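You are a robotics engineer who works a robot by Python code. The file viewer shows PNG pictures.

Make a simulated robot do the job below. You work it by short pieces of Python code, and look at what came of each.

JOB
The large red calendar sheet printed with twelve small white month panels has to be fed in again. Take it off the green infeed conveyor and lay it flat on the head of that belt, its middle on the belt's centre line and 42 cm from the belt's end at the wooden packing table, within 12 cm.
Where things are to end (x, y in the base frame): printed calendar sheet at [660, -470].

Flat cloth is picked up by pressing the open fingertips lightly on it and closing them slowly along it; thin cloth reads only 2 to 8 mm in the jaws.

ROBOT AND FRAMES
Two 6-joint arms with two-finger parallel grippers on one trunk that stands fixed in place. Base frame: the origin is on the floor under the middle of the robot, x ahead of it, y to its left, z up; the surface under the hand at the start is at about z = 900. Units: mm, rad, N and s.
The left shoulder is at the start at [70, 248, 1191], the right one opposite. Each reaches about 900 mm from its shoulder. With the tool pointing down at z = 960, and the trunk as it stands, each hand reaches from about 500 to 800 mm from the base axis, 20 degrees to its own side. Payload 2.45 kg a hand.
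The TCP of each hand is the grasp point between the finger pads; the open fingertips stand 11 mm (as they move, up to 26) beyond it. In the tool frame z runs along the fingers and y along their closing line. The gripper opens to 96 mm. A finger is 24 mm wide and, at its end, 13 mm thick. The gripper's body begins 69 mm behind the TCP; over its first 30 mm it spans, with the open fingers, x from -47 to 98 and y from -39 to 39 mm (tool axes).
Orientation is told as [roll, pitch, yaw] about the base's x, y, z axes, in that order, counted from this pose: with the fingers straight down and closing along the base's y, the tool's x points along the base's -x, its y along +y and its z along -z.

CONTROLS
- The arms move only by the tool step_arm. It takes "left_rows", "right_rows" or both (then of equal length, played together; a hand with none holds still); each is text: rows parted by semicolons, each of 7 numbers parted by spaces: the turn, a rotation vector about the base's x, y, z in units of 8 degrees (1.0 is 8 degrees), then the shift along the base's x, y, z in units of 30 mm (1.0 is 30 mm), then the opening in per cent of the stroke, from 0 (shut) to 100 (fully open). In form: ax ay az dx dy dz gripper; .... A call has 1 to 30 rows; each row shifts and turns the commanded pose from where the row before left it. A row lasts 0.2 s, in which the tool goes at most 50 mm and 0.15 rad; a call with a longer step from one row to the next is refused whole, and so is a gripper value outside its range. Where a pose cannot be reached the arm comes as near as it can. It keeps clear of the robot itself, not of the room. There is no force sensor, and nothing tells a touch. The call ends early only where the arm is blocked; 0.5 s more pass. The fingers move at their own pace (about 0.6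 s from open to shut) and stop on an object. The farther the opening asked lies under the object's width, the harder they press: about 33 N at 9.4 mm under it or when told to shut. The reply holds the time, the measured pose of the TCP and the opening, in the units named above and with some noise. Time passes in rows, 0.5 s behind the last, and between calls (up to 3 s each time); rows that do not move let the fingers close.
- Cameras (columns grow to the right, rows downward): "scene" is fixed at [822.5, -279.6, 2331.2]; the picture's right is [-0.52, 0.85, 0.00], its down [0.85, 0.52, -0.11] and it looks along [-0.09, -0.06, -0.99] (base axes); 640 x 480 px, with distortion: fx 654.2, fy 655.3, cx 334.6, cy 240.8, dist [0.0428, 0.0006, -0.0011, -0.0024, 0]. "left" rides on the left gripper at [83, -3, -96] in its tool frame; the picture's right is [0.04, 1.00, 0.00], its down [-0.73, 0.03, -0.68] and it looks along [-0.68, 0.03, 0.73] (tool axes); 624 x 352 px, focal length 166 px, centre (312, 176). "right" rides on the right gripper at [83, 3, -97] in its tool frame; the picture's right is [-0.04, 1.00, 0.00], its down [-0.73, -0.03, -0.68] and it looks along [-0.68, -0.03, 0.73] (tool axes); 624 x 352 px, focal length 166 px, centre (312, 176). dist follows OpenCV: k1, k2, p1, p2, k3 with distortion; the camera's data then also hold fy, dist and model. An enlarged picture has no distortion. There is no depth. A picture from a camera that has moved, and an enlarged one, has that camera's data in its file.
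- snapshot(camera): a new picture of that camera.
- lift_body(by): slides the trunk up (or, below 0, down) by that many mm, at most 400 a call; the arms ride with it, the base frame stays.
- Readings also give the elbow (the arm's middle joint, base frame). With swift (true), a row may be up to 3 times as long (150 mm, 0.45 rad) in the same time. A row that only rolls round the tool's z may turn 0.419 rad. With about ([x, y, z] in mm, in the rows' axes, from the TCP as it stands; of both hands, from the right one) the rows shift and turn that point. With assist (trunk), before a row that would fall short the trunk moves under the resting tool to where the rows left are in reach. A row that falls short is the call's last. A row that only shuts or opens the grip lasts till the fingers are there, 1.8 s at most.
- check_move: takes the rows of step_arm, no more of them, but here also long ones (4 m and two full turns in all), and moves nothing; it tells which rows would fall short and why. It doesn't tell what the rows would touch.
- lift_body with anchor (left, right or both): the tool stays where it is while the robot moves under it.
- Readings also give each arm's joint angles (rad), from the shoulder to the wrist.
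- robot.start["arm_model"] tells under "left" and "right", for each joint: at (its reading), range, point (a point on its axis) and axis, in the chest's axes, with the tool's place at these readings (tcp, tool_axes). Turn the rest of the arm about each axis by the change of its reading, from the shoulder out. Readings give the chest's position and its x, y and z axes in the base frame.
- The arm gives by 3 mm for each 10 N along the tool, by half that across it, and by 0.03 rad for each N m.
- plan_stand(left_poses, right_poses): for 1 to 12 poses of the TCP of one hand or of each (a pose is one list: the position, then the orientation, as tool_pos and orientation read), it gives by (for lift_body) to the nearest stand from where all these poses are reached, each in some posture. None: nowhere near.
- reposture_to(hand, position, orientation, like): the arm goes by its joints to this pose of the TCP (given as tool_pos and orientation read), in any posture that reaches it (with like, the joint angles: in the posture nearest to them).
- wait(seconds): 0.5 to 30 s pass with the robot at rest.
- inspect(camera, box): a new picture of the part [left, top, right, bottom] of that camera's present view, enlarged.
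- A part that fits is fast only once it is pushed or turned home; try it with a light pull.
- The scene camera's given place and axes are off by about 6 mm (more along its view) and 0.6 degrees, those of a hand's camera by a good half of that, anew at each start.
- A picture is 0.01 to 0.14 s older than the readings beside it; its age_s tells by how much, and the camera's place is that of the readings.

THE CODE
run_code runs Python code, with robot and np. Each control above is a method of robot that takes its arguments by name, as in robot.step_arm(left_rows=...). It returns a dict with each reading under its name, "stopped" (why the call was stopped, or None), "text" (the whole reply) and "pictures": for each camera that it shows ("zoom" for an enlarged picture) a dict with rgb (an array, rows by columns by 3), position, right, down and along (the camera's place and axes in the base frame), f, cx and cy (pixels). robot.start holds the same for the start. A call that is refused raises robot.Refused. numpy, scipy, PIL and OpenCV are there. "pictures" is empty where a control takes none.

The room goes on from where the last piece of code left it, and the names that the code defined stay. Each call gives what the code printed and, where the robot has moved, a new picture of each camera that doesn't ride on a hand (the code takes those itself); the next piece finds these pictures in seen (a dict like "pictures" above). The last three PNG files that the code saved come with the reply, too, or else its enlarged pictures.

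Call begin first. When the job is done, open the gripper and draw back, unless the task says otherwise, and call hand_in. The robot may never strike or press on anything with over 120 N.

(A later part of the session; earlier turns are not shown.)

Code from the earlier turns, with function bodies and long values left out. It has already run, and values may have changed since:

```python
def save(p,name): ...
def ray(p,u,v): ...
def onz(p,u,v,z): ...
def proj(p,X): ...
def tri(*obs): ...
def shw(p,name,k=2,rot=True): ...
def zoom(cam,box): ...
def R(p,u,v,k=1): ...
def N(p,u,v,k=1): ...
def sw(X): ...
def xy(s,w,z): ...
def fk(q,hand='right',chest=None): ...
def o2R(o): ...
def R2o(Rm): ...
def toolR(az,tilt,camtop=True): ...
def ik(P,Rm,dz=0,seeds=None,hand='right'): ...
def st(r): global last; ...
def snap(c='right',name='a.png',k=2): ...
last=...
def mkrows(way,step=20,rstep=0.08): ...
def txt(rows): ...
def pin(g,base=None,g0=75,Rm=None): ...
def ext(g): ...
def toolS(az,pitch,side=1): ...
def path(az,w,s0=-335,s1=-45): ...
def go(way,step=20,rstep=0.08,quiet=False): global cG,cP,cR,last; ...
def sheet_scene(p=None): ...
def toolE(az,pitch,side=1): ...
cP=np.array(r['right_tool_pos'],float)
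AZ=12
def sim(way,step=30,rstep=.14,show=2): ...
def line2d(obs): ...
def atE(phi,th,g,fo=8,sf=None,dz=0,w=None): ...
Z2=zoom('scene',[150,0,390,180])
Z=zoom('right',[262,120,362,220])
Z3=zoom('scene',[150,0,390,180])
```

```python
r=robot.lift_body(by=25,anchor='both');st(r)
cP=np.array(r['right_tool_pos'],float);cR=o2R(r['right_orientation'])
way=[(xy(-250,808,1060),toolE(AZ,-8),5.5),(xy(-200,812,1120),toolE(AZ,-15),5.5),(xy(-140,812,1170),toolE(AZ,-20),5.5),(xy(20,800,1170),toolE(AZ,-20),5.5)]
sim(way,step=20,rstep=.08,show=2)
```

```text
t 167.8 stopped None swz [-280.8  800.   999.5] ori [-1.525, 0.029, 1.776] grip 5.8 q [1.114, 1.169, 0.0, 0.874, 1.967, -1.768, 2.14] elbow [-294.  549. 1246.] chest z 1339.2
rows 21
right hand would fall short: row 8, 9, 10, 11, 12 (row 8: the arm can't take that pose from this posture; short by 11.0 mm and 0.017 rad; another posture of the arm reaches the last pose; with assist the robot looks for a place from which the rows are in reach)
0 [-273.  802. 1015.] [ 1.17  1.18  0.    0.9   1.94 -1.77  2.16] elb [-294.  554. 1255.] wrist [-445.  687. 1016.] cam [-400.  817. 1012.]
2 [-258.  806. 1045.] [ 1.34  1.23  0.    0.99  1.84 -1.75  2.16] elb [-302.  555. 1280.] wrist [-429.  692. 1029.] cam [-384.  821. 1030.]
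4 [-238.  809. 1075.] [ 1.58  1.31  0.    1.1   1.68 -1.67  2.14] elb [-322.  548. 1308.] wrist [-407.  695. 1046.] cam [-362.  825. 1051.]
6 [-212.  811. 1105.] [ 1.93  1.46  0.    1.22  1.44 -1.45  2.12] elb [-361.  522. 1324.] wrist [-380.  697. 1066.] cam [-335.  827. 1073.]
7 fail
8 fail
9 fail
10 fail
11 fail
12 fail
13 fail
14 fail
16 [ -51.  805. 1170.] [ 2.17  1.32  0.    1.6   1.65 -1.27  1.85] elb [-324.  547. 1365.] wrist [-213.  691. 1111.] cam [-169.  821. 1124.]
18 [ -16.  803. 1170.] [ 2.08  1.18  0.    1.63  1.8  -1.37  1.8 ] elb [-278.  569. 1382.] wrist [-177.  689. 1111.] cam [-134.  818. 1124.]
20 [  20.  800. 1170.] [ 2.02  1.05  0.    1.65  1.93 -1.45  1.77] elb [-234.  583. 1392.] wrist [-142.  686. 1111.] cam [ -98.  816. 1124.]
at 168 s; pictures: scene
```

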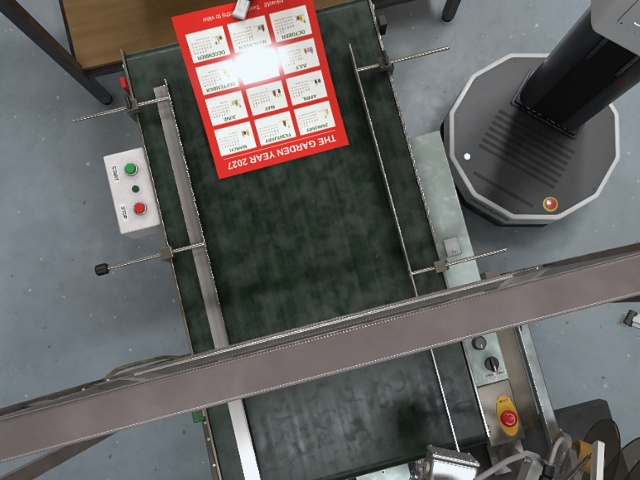

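```python
way=[(xy(-255,808,1060),toolE(AZ,-9),5.5),(xy(-232,812,1105),toolE(AZ,-18),5.5)]
sim(way,step=20,rstep=.08,show=2)
go(way,step=8,rstep=.03)
Z3=zoom('scene',[150,0,390,180]);shw(Z3,'b.png',2,False)
Rj=snap()
Lj=snap('left','c.png')
```

```text
rows 7
every row is in reach
0 [-274.  802. 1015.] [ 1.16  1.18  0.    0.89  1.95 -1.78  2.17] elb [-293.  553. 1253.] wrist [-446.  687. 1015.] cam [-401.  817. 1012.]
2 [-261.  806. 1045.] [ 1.31  1.22  0.    0.97  1.88 -1.78  2.19] elb [-300.  555. 1275.] wrist [-433.  692. 1027.] cam [-387.  821. 1029.]
4 [-247.  809. 1075.] [ 1.47  1.27  0.    1.05  1.79 -1.76  2.2 ] elb [-311.  553. 1297.] wrist [-416.  695. 1039.] cam [-371.  825. 1046.]
6 [-232.  812. 1105.] [ 1.66  1.34  0.    1.13  1.69 -1.7   2.21] elb [-328.  545. 1316.] wrist [-396.  698. 1052.] cam [-352.  828. 1063.]
t 172.1 stopped None swz [-233.4  811.5 1105.7] ori [-1.832, -0.163, 1.803] grip 6.6 q [1.714, 1.372, 0.0, 1.147, 1.635, -1.674, 2.19] elbow [-337.  537. 1320.] chest z 1339.1
  cmd [-232.  812. 1105.] err [-1.4 -0.5  0.7] rot err [-6. -7.  0.] g 6.6
at 172 s; pictures: scene, b.png, a.png, c.png
```

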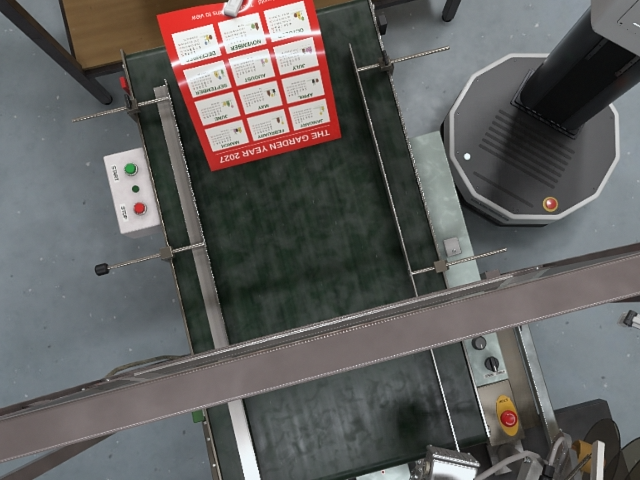

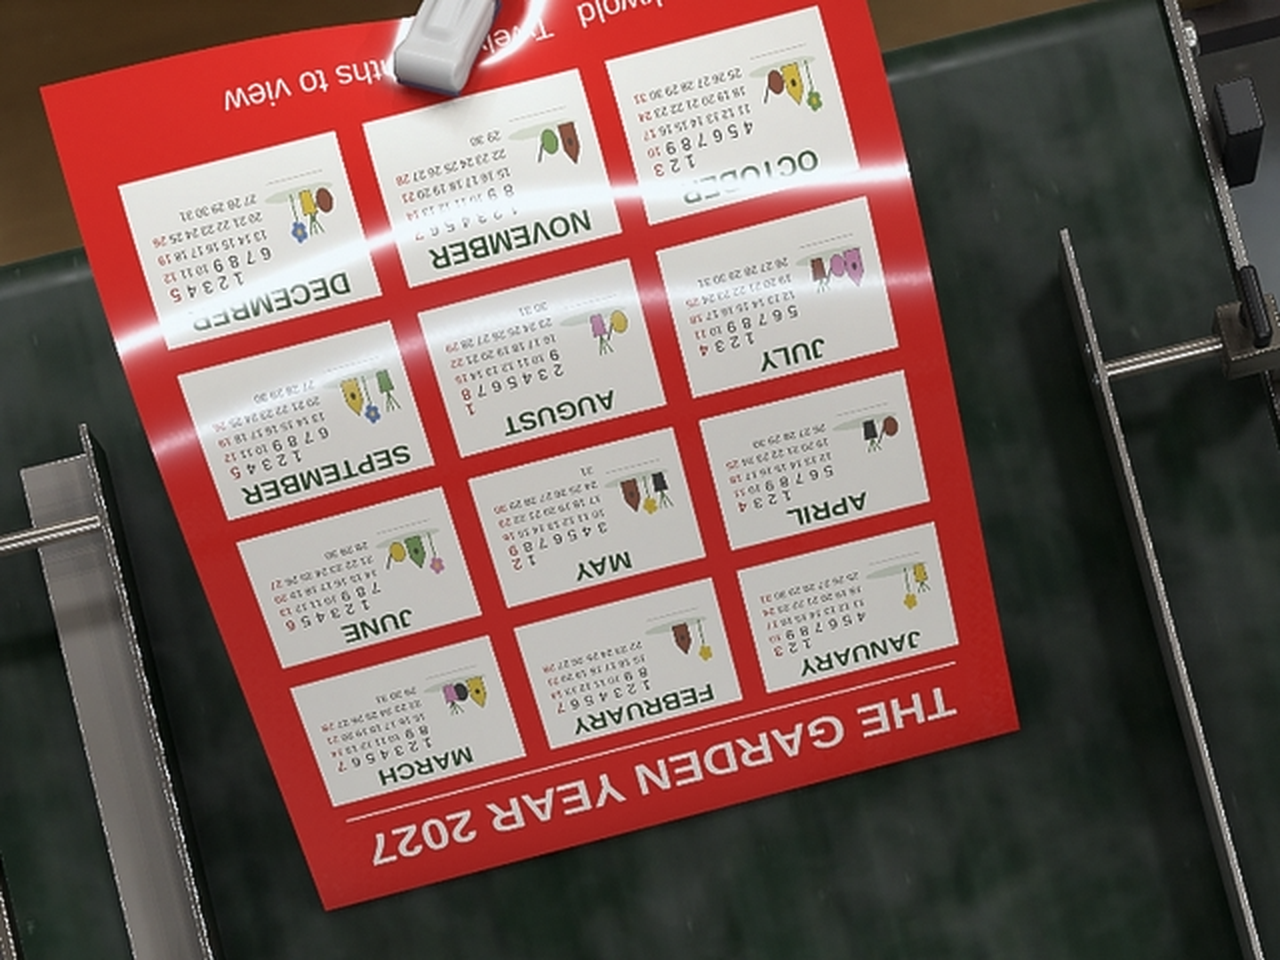

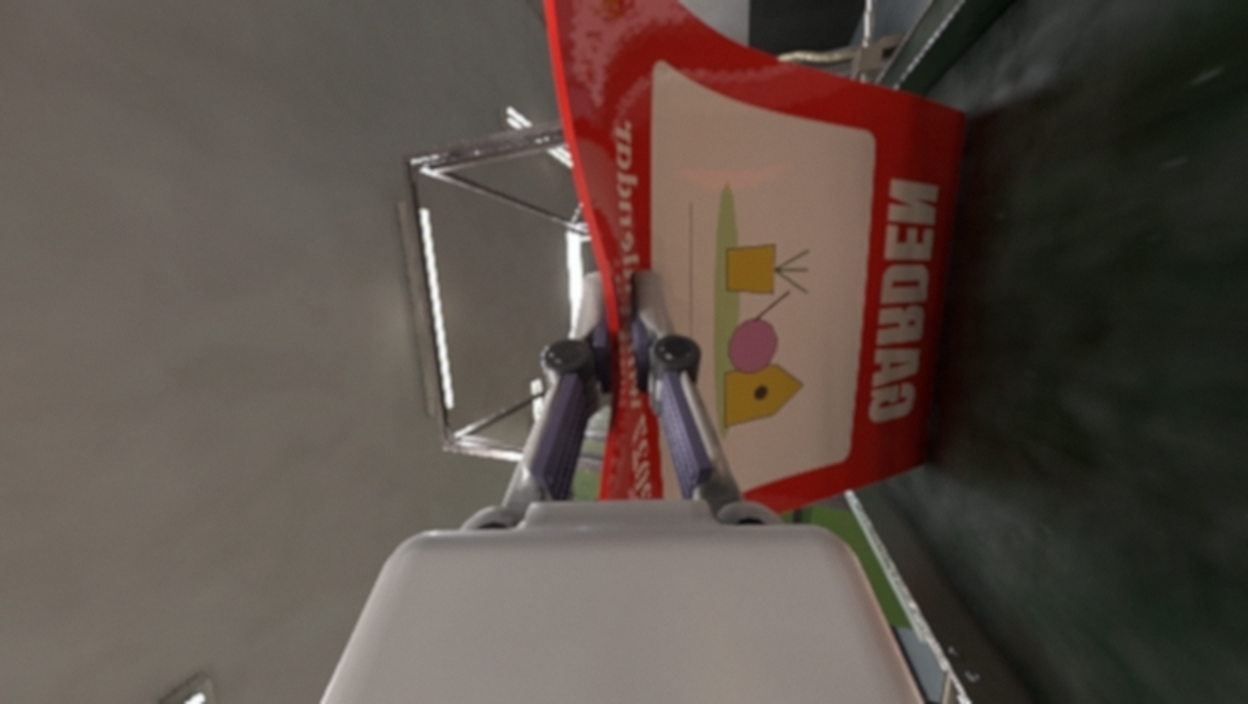

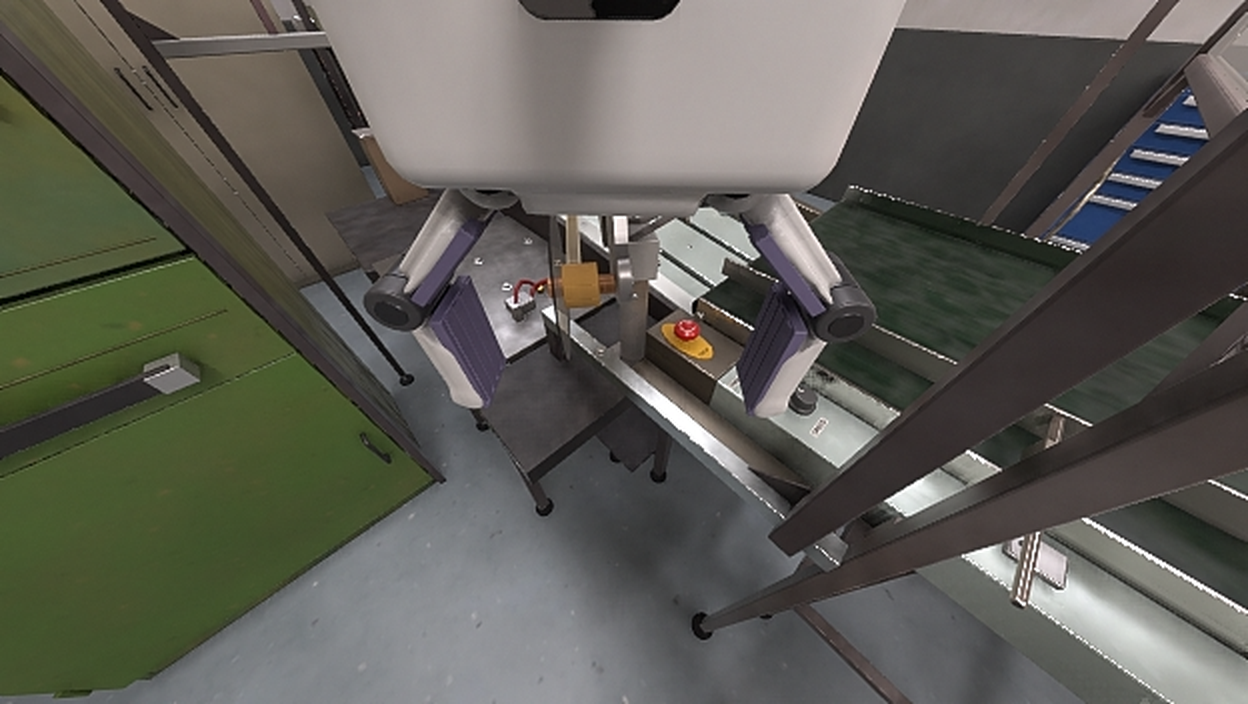

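```python
print(sw(tri(N(Z3,325,910,2),N(Rj,966,113,2))[0]),sw(tri(N(Z3,1020,729,2),N(Rj,925,464,2))[0]))
way=[(xy(-215,815,1140),toolE(AZ,-27),5.5),(xy(-100,815,1140),toolE(AZ,-27),5.5),(xy(40,800,1140),toolE(AZ,-27),5.5)]
sim(way,step=20,rstep=.08,show=2)
go(way[:1],step=8,rstep=.03)
Z3=zoom('scene',[150,0,390,180]);shw(Z3,'b.png',2,False)
Rj=snap()
```

```text
[  7.7  968.14 901.6 ] [  3.21 672.33 901.68]
rows 16
every row is in reach
0 [-223.  813. 1122.] [ 1.75  1.36  0.    1.17  1.67 -1.69  2.22] elb [-334.  541. 1322.] wrist [-383.  699. 1057.] cam [-339.  829. 1071.]
2 [-196.  815. 1140.] [ 1.86  1.37  0.    1.26  1.66 -1.65  2.2 ] elb [-335.  541. 1330.] wrist [-349.  701. 1062.] cam [-307.  831. 1080.]
4 [-157.  815. 1140.] [ 1.86  1.31  0.    1.33  1.71 -1.64  2.13] elb [-317.  552. 1337.] wrist [-311.  701. 1062.] cam [-269.  831. 1080.]
6 [-119.  815. 1140.] [ 1.85  1.23  0.    1.39  1.78 -1.65  2.06] elb [-291.  566. 1343.] wrist [-273.  701. 1062.] cam [-231.  831. 1080.]
8 [ -82.  813. 1140.] [ 1.83  1.15  0.    1.44  1.86 -1.66  2.01] elb [-264.  577. 1349.] wrist [-236.  699. 1062.] cam [-194.  829. 1080.]
10 [ -47.  809. 1140.] [ 1.82  1.07  0.    1.48  1.94 -1.68  1.97] elb [-236.  586. 1353.] wrist [-201.  695. 1062.] cam [-159.  825. 1080.]
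12 [ -12.  806. 1140.] [ 1.8   0.98  0.    1.51  2.02 -1.71  1.93] elb [-205.  594. 1356.] wrist [-166.  691. 1062.] cam [-124.  821. 1080.]
14 [  23.  802. 1140.] [ 1.79  0.89  0.    1.53  2.11 -1.73  1.91] elb [-172.  599. 1359.] wrist [-131.  688. 1062.] cam [ -89.  817. 1080.]
15 [  40.  800. 1140.] [ 1.78  0.85  0.    1.54  2.15 -1.74  1.9 ] elb [-155.  601. 1360.] wrist [-113.  686. 1062.] cam [ -72.  816. 1080.]
t 174.4 stopped None swz [-215.4  815.5 1140.5] ori [-1.977, -0.252, 1.831] grip 6.6 q [1.888, 1.422, 0.0, 1.229, 1.602, -1.646, 2.231] elbow [-350.  530. 1327.] chest z 1339.1
  cmd [-215.  815. 1140.] err [-0.4  0.5  0.5] rot err [-4.  3. -2.] g 6.6
at 175 s; pictures: scene, b.png, a.png
```

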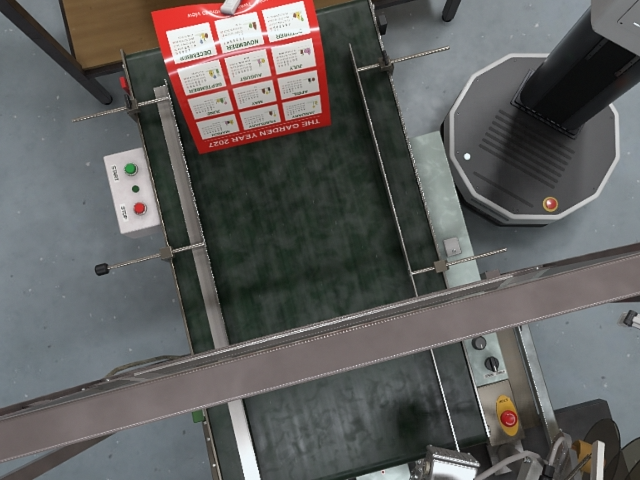

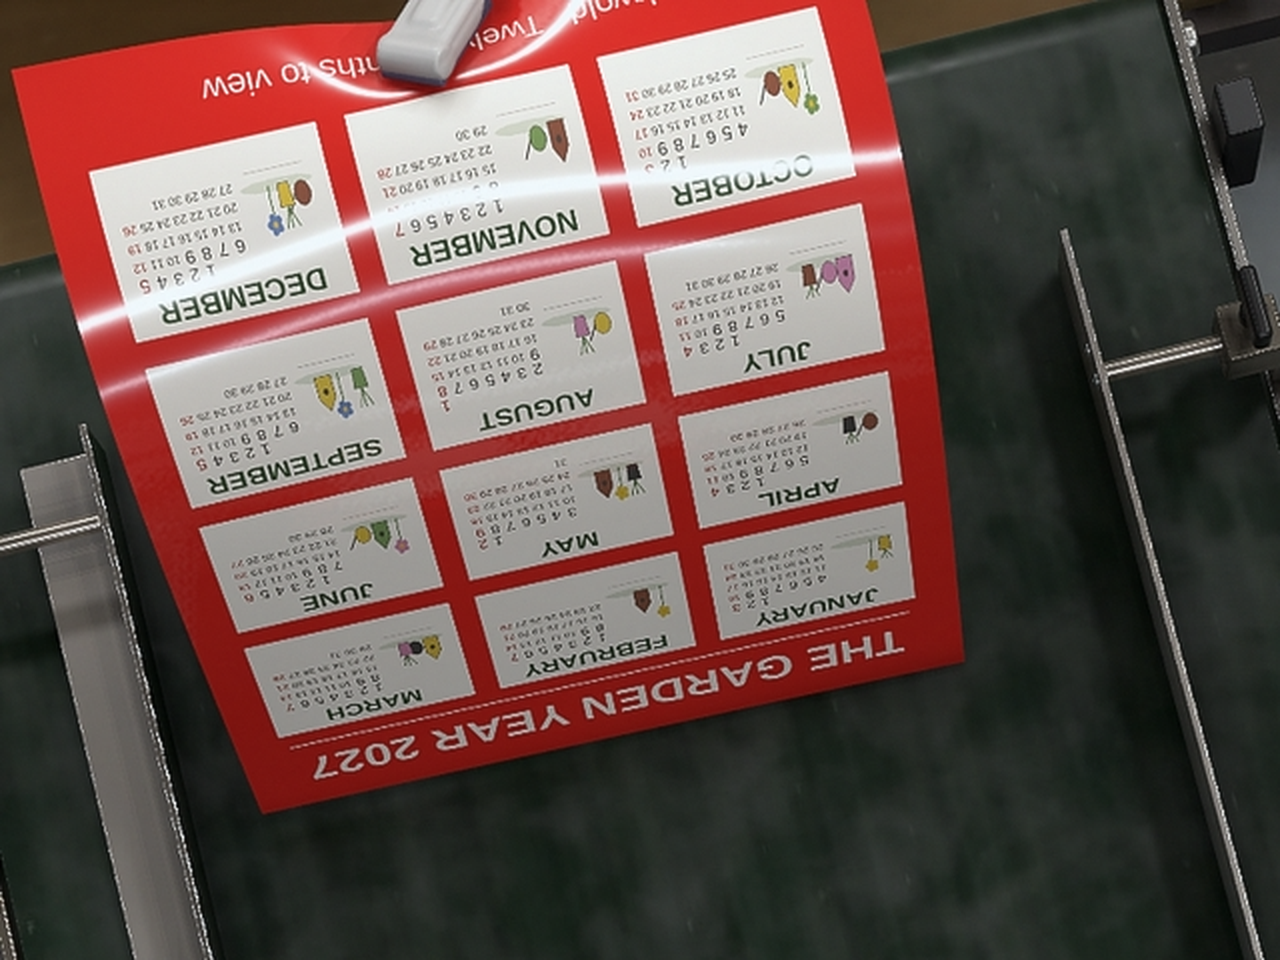

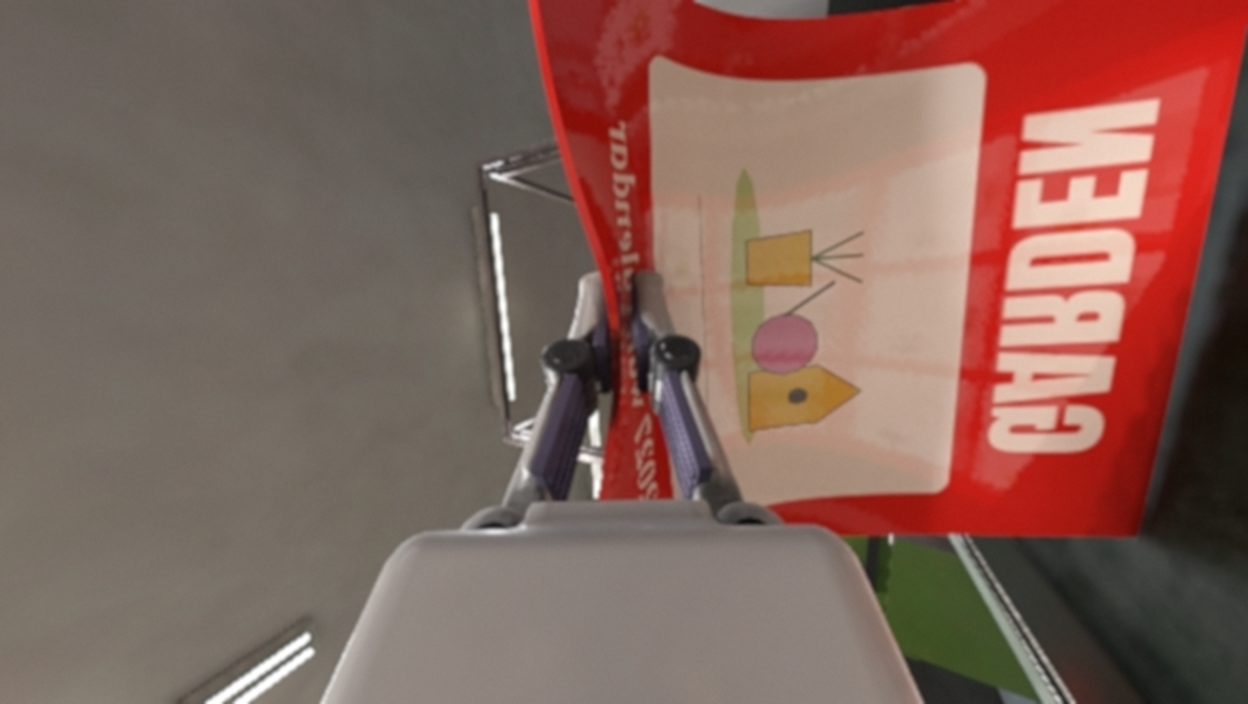

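```python
print(sw(tri(N(Z3,965,661,2),N(Rj,1140,535,2))[0]))
way=[(xy(-180,815,1143),toolE(AZ,-27),5.5),(xy(-100,812,1155),toolE(AZ,-27),5.5),(xy(65,796,1160),toolE(AZ,-25),5.5)]
print(robot.check_move(right_rows=txt(mkrows(way,step=12)[0]))['text'])
go(way,step=12,rstep=.03)
Z3=zoom('scene',[170,90,430,285]);shw(Z3,'b.png',2,False)
Rj=snap()
```

```text
[-30.66 687.41 901.79]
every row is in reach
t 180.8 stopped None swz [  64.2  797.  1162.1] ori [-1.946, -0.24, 1.831] grip 6.6 q [1.878, 0.853, 0.0, 1.625, 2.128, -1.665, 1.827] elbow [-160.  598. 1385.] chest z 1339.1
  cmd [  65.  796. 1160.] err [-0.8  1.   2.1] rot err [1. 6. 5.] g 6.6
at 181 s; pictures: scene, b.png, a.png
```

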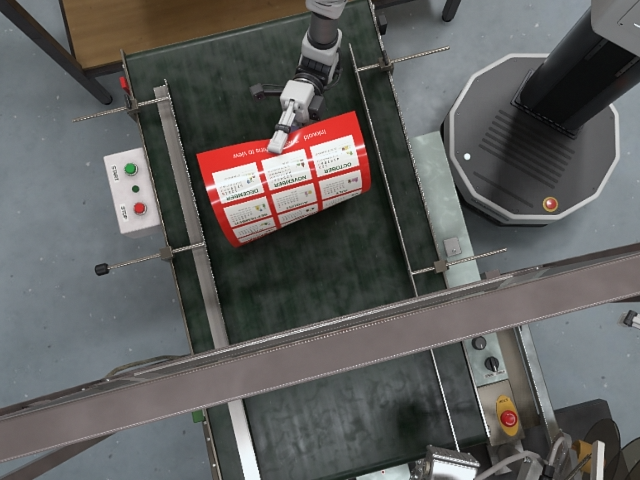

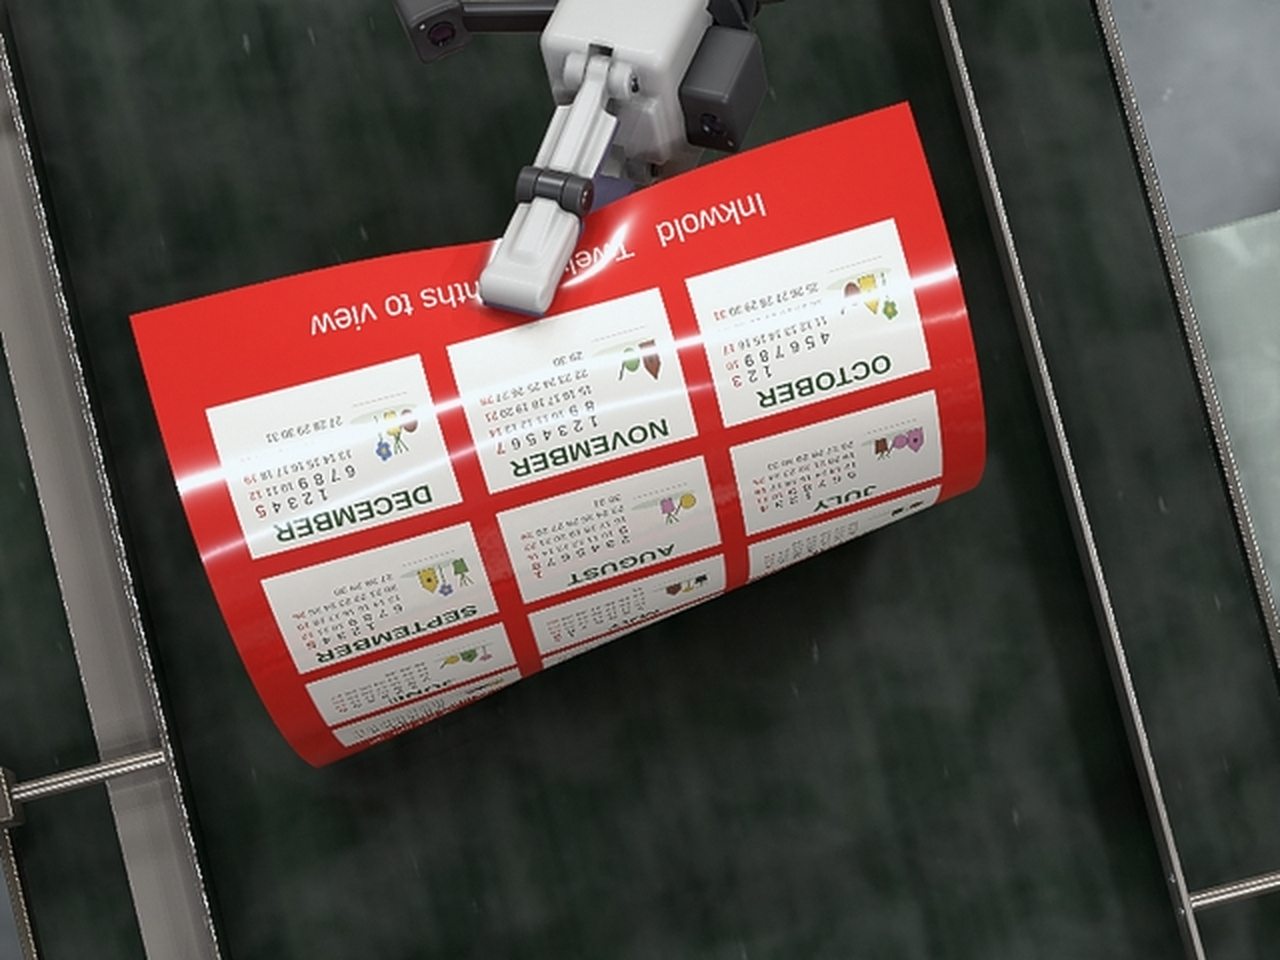

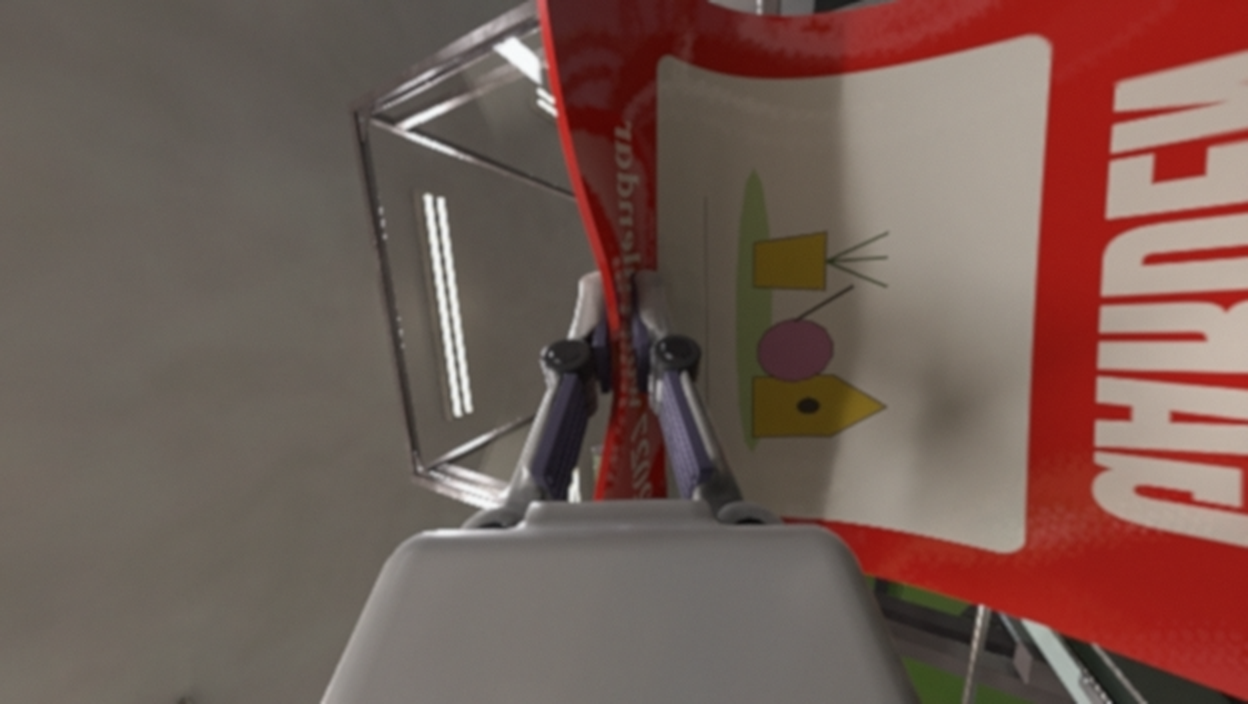

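```python
way=[(xy(80,796,1240),toolE(AZ,-25),5.5)]
sim(way,step=20)
go(way,step=8,rstep=.03)
r=robot.wait(seconds=1.5);st(r)
Z3=zoom('scene',[170,90,430,285]);shw(Z3,'b.png',2,False)
Rj=snap()
Lj=snap('left','c.png')
```

```text
rows 5
every row is in reach
0 [  68.  796. 1176.] [ 1.93  0.86  0.    1.65  2.12 -1.62  1.82] elb [-163.  597. 1395.] wrist [ -88.  682. 1103.] cam [ -46.  812. 1120.]
2 [  74.  796. 1208.] [ 2.04  0.9   0.    1.7   2.09 -1.53  1.78] elb [-183.  591. 1417.] wrist [ -82.  682. 1135.] cam [ -40.  812. 1152.]
4 [  80.  796. 1240.] [ 2.16  0.94  0.    1.75  2.07 -1.44  1.75] elb [-202.  583. 1436.] wrist [ -76.  682. 1167.] cam [ -34.  812. 1184.]
t 184.1 stopped None swz [  79.   796.8 1241.1] ori [-1.947, -0.237, 1.828] grip 6.6 q [2.169, 0.951, 0.0, 1.761, 2.061, -1.435, 1.747] elbow [-207.  580. 1436.] chest z 1339.1
  cmd [  80.  796. 1240.] err [-1.   0.8  1.1] rot err [-2.  5.  2.] g 6.6
t 185.7 stopped None swz [  79.1  796.7 1241.2] ori [-1.947, -0.237, 1.828] grip 6.6 q [2.169, 0.951, 0.0, 1.763, 2.061, -1.435, 1.747] elbow [-207.  580. 1436.] chest z 1339.1
at 187 s; pictures: scene, b.png, a.png, c.png
```

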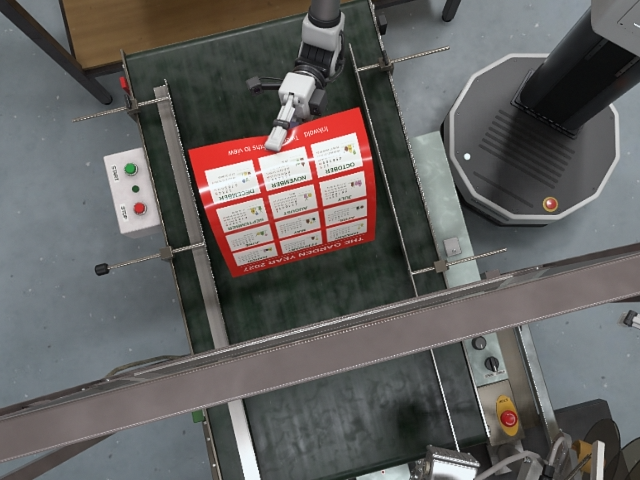

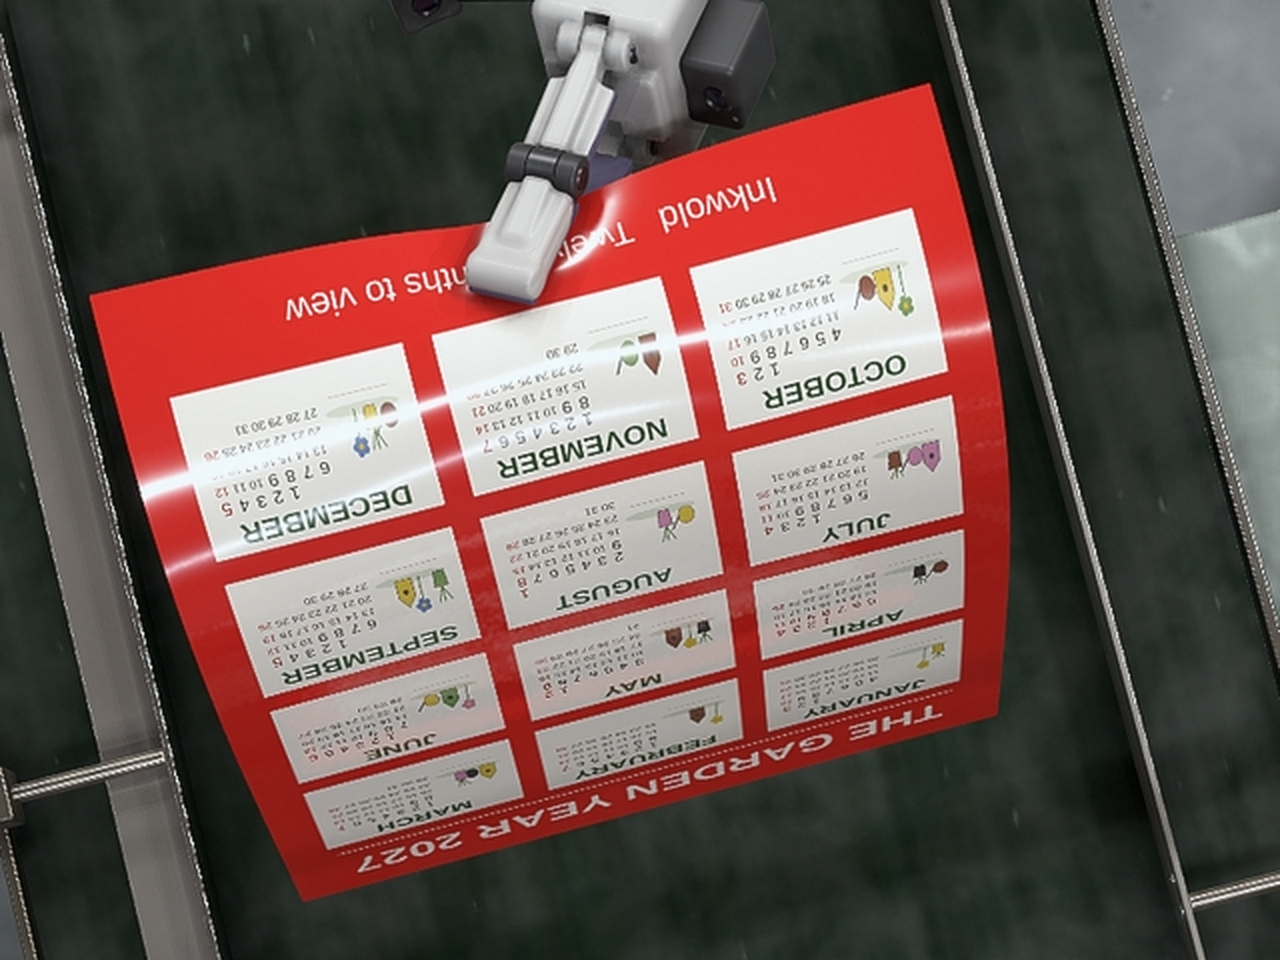

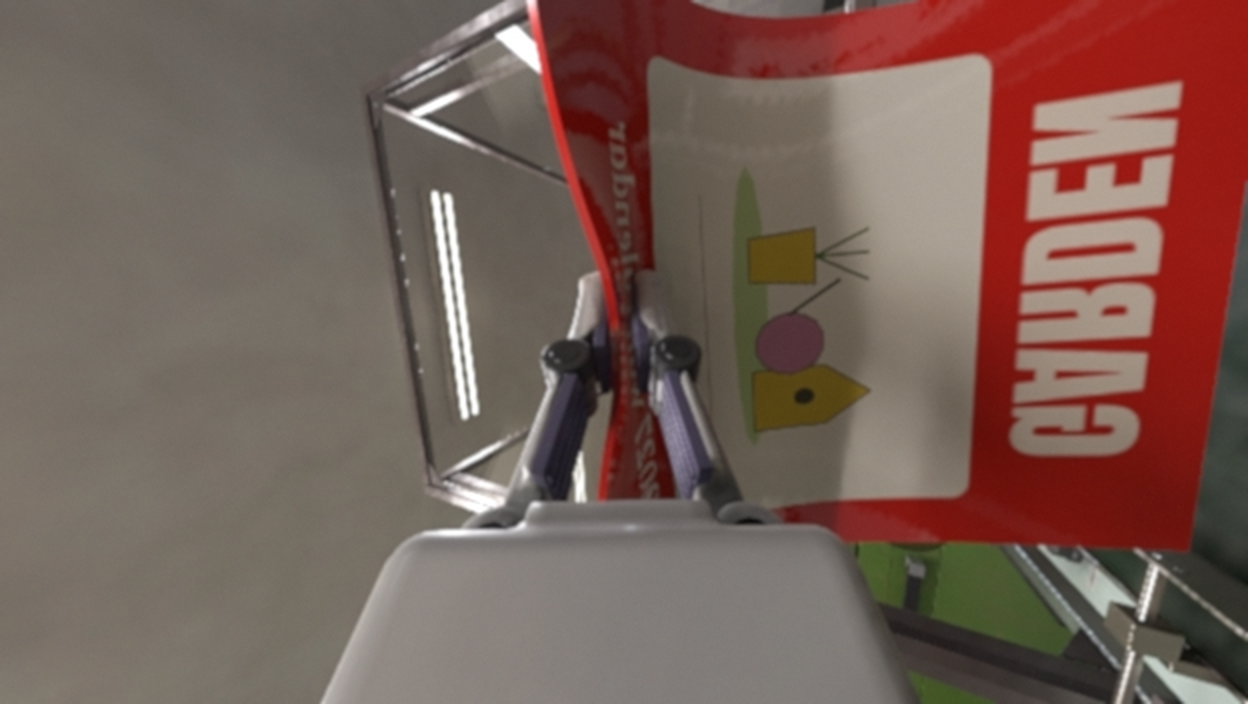

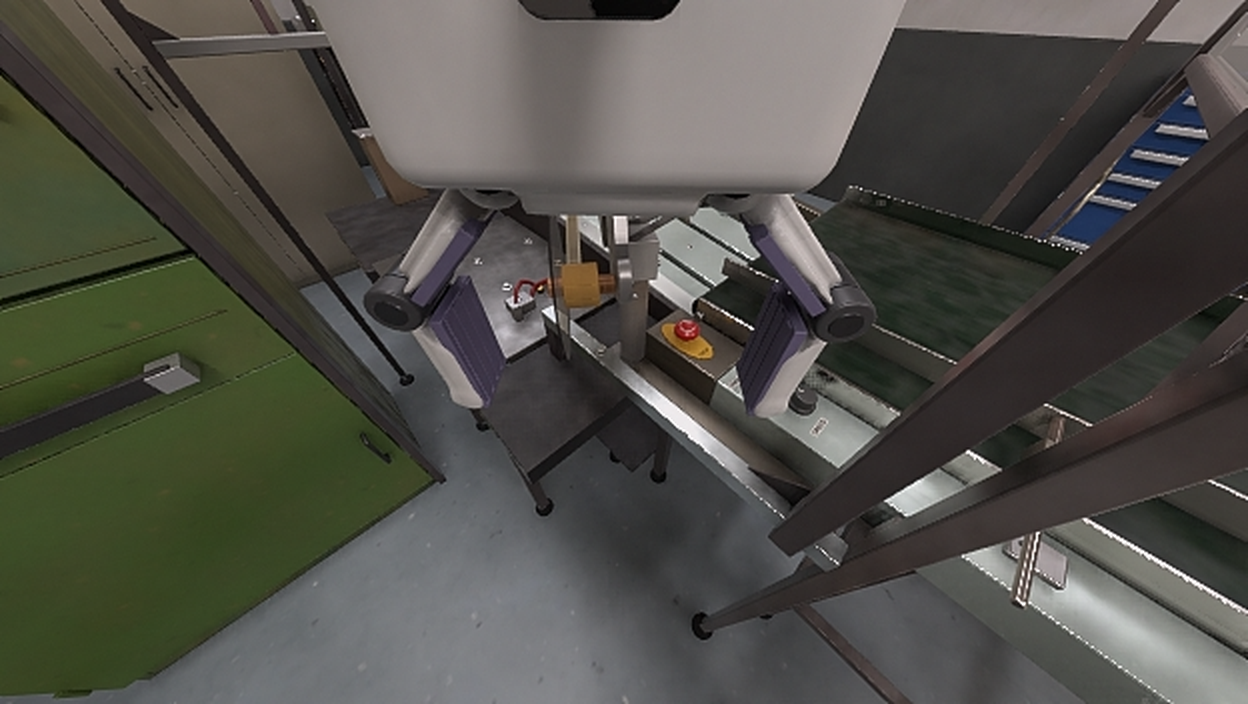

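```python
X,e=tri(N(Z3,999,713,2),N(Rj,1191,549,2));print(sw(X),e)
offs=sw(X)-sw(last['right_tool_pos']);print(offs)
sT=297-offs[0];zT=902-offs[2];print(sT,zT)
way=[(xy(sT,795,1200),toolE(AZ,-25),5.5),(xy(sT,795,zT),toolE(AZ,-25),5.5),(xy(60,795,1105),toolE(AZ,-18),5.5),(xy(18,795,1055),toolE(AZ,-8),5.5),(xy(-10,795,1000),toolE(AZ,4),5.5),(xy(-25,795,950),toolE(AZ,16),5.5)]
sim(way,step=20,show=3)
assert 100<sT<140 and 1130<zT<1175
go(way[:2],step=8)
go(way[2:3],step=8,rstep=.03)
Z3=zoom('scene',[170,90,430,330]);shw(Z3,'b.png',2,False)
Rj=snap()
```

```text
[242.13 668.34 989.08] [1.5, 1.5]
[ 163.04 -128.4  -252.12]
133.9567240951713 1154.12325837115
rows 23
every row is in reach
0 [  93.  796. 1230.] [ 2.1   0.87  0.    1.73  2.13 -1.5   1.77] elb [-175.  588. 1434.] wrist [ -63.  682. 1157.] cam [ -20.  811. 1174.]
3 [ 134.  795. 1200.] [ 1.95  0.69  0.    1.65  2.29 -1.61  1.82] elb [-103.  594. 1417.] wrist [ -22.  681. 1127.] cam [  20.  811. 1144.]
6 [ 134.  795. 1154.] [ 1.8   0.64  0.    1.56  2.35 -1.7   1.87] elb [ -76.  597. 1378.] wrist [ -22.  681. 1081.] cam [  20.  811. 1098.]
9 [  90.  795. 1125.] [ 1.77  0.74  0.    1.56  2.23 -1.67  1.82] elb [-115.  602. 1363.] wrist [ -71.  681. 1064.] cam [ -28.  811. 1077.]
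12 [  50.  795. 1093.] [ 1.73  0.83  0.    1.53  2.13 -1.62  1.79] elb [-147.  602. 1348.] wrist [-116.  681. 1047.] cam [ -72.  811. 1056.]
15 [  18.  795. 1055.] [ 1.68  0.89  0.    1.48  2.05 -1.54  1.75] elb [-168.  601. 1333.] wrist [-153.  681. 1031.] cam [-107.  811. 1034.]
18 [  -3.  795. 1014.] [ 1.62  0.91  0.    1.44  2.02 -1.45  1.69] elb [-175.  599. 1319.] wrist [-175.  681. 1017.] cam [-130.  811. 1013.]
21 [-20. 795. 967.] [ 1.55  0.9   0.    1.39  2.01 -1.33  1.62] elb [-174.  598. 1304.] wrist [-188.  681. 1002.] cam [-145.  811.  990.]
22 [-25. 795. 950.] [ 1.53  0.89  0.    1.37  2.02 -1.29  1.59] elb [-171.  598. 1299.] wrist [-191.  681.  997.] cam [-148.  811.  982.]
t 192.0 stopped None swz [ 133.2  795.2 1155.8] ori [-1.941, -0.236, 1.823] grip 6.6 q [1.82, 0.648, 0.0, 1.587, 2.342, -1.7, 1.852] elbow [ -80.  595. 1382.] chest z 1339.1
  cmd [ 134.   795.  1154.1] err [-0.8  0.2  1.7] rot err [ 0. -0. -2.] g 6.6
t 194.9 stopped None swz [  57.8  794.6 1106.5] ori [-1.838, -0.171, 1.803] grip 6.3 q [1.758, 0.822, 0.0, 1.557, 2.138, -1.646, 1.791] elbow [-144.  601. 1354.] chest z 1337.5
  cmd [  60.  795. 1105.] err [-2.2 -0.4  1.5] rot err [-2.  2. -1.] g 6.3
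at 195 s; pictures: scene, b.png, a.png
```

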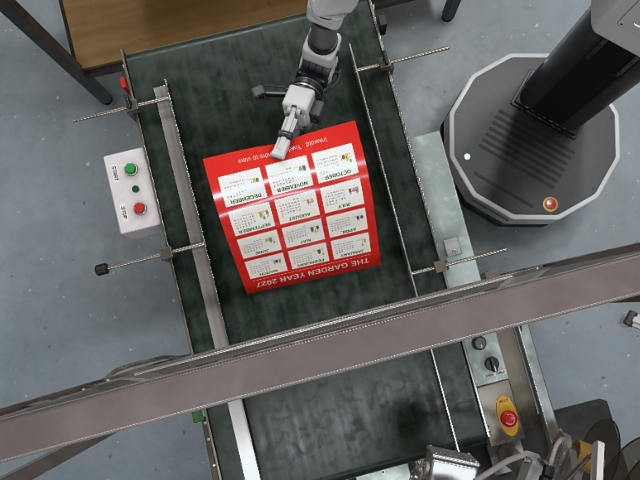

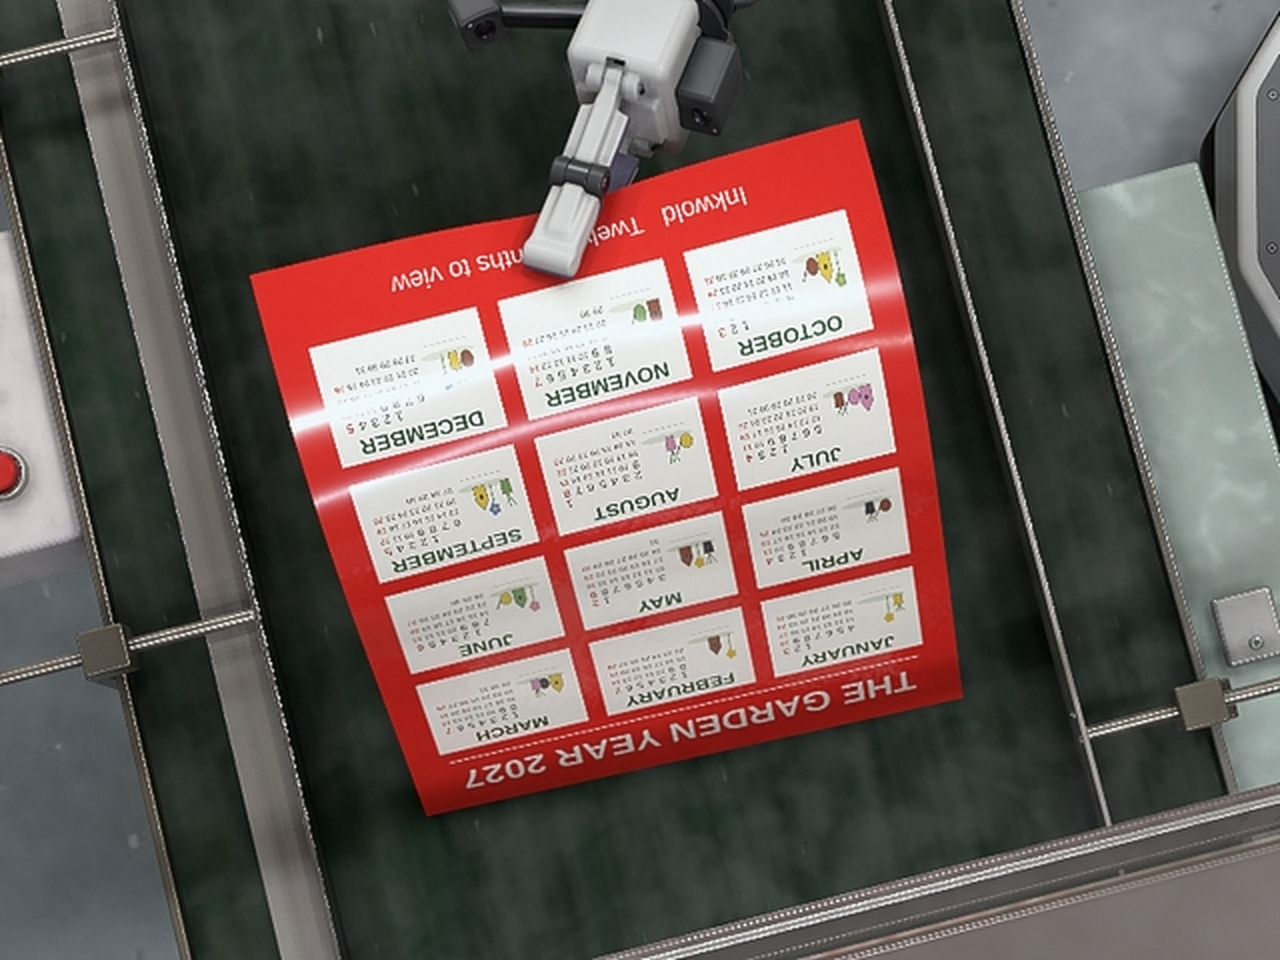

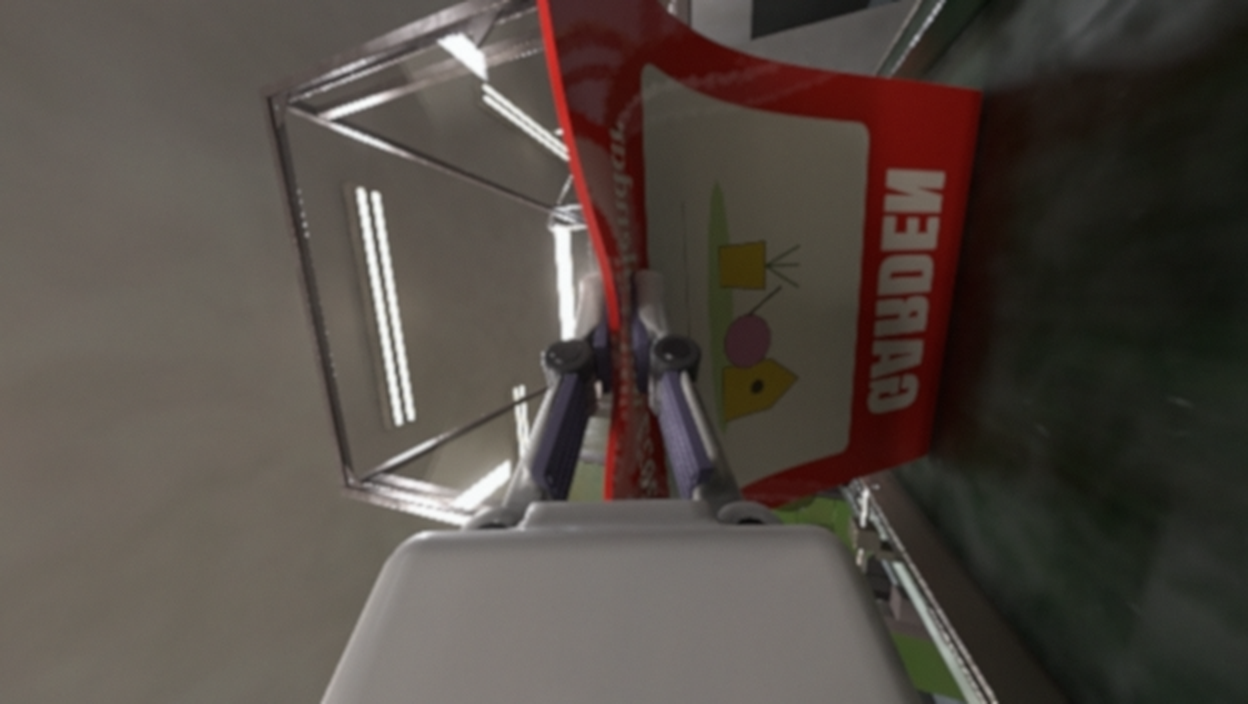

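```python
for u,v in [(427,816),(962,699)]: print(sw(onz(*N(Z3,u,v,2),903)))
go(way[3:5],step=8,rstep=.03)
go(way[5:],step=7,rstep=.03)
print(sheet_scene())
Z3=zoom('scene',[170,60,430,330]);shw(Z3,'b.png',2,False)
Rj=snap()
```

```text
[290.2  957.43 903.  ]
[300.22 660.25 903.  ]
t 199.1 stopped None swz [ -10.5  794.2 1001. ] ori [-1.514, 0.043, 1.784] grip 5.7 q [1.614, 0.923, 0.0, 1.438, 1.991, -1.421, 1.658] elbow [-181.  594. 1321.] chest z 1337.6
  cmd [ -10.  795. 1000.] err [-0.5 -0.8  1. ] rot err [-4. -1.  3.] g 5.7
t 201.1 stopped None swz [-23.4 793.5 951.6] ori [-1.336, 0.156, 1.802] grip 5.3 q [1.55, 0.904, 0.0, 1.393, 2.002, -1.286, 1.571] elbow [-177.  599. 1306.] chest z 1337.5
  cmd [-25. 795. 950.] err [ 1.6 -1.5  1.6] rot err [-2. -2.  4.] g 5.3
(((116.22048950195312, 807.219970703125), (359.9324951171875, 305.4591369628906), 0.2670167088508606), array([[-64.46, 959.11],
       [-63.03, 653.65],
       [296.9 , 655.33],
       [295.47, 960.79]], dtype=float32))
at 201 s; pictures: scene, b.png, a.png
```

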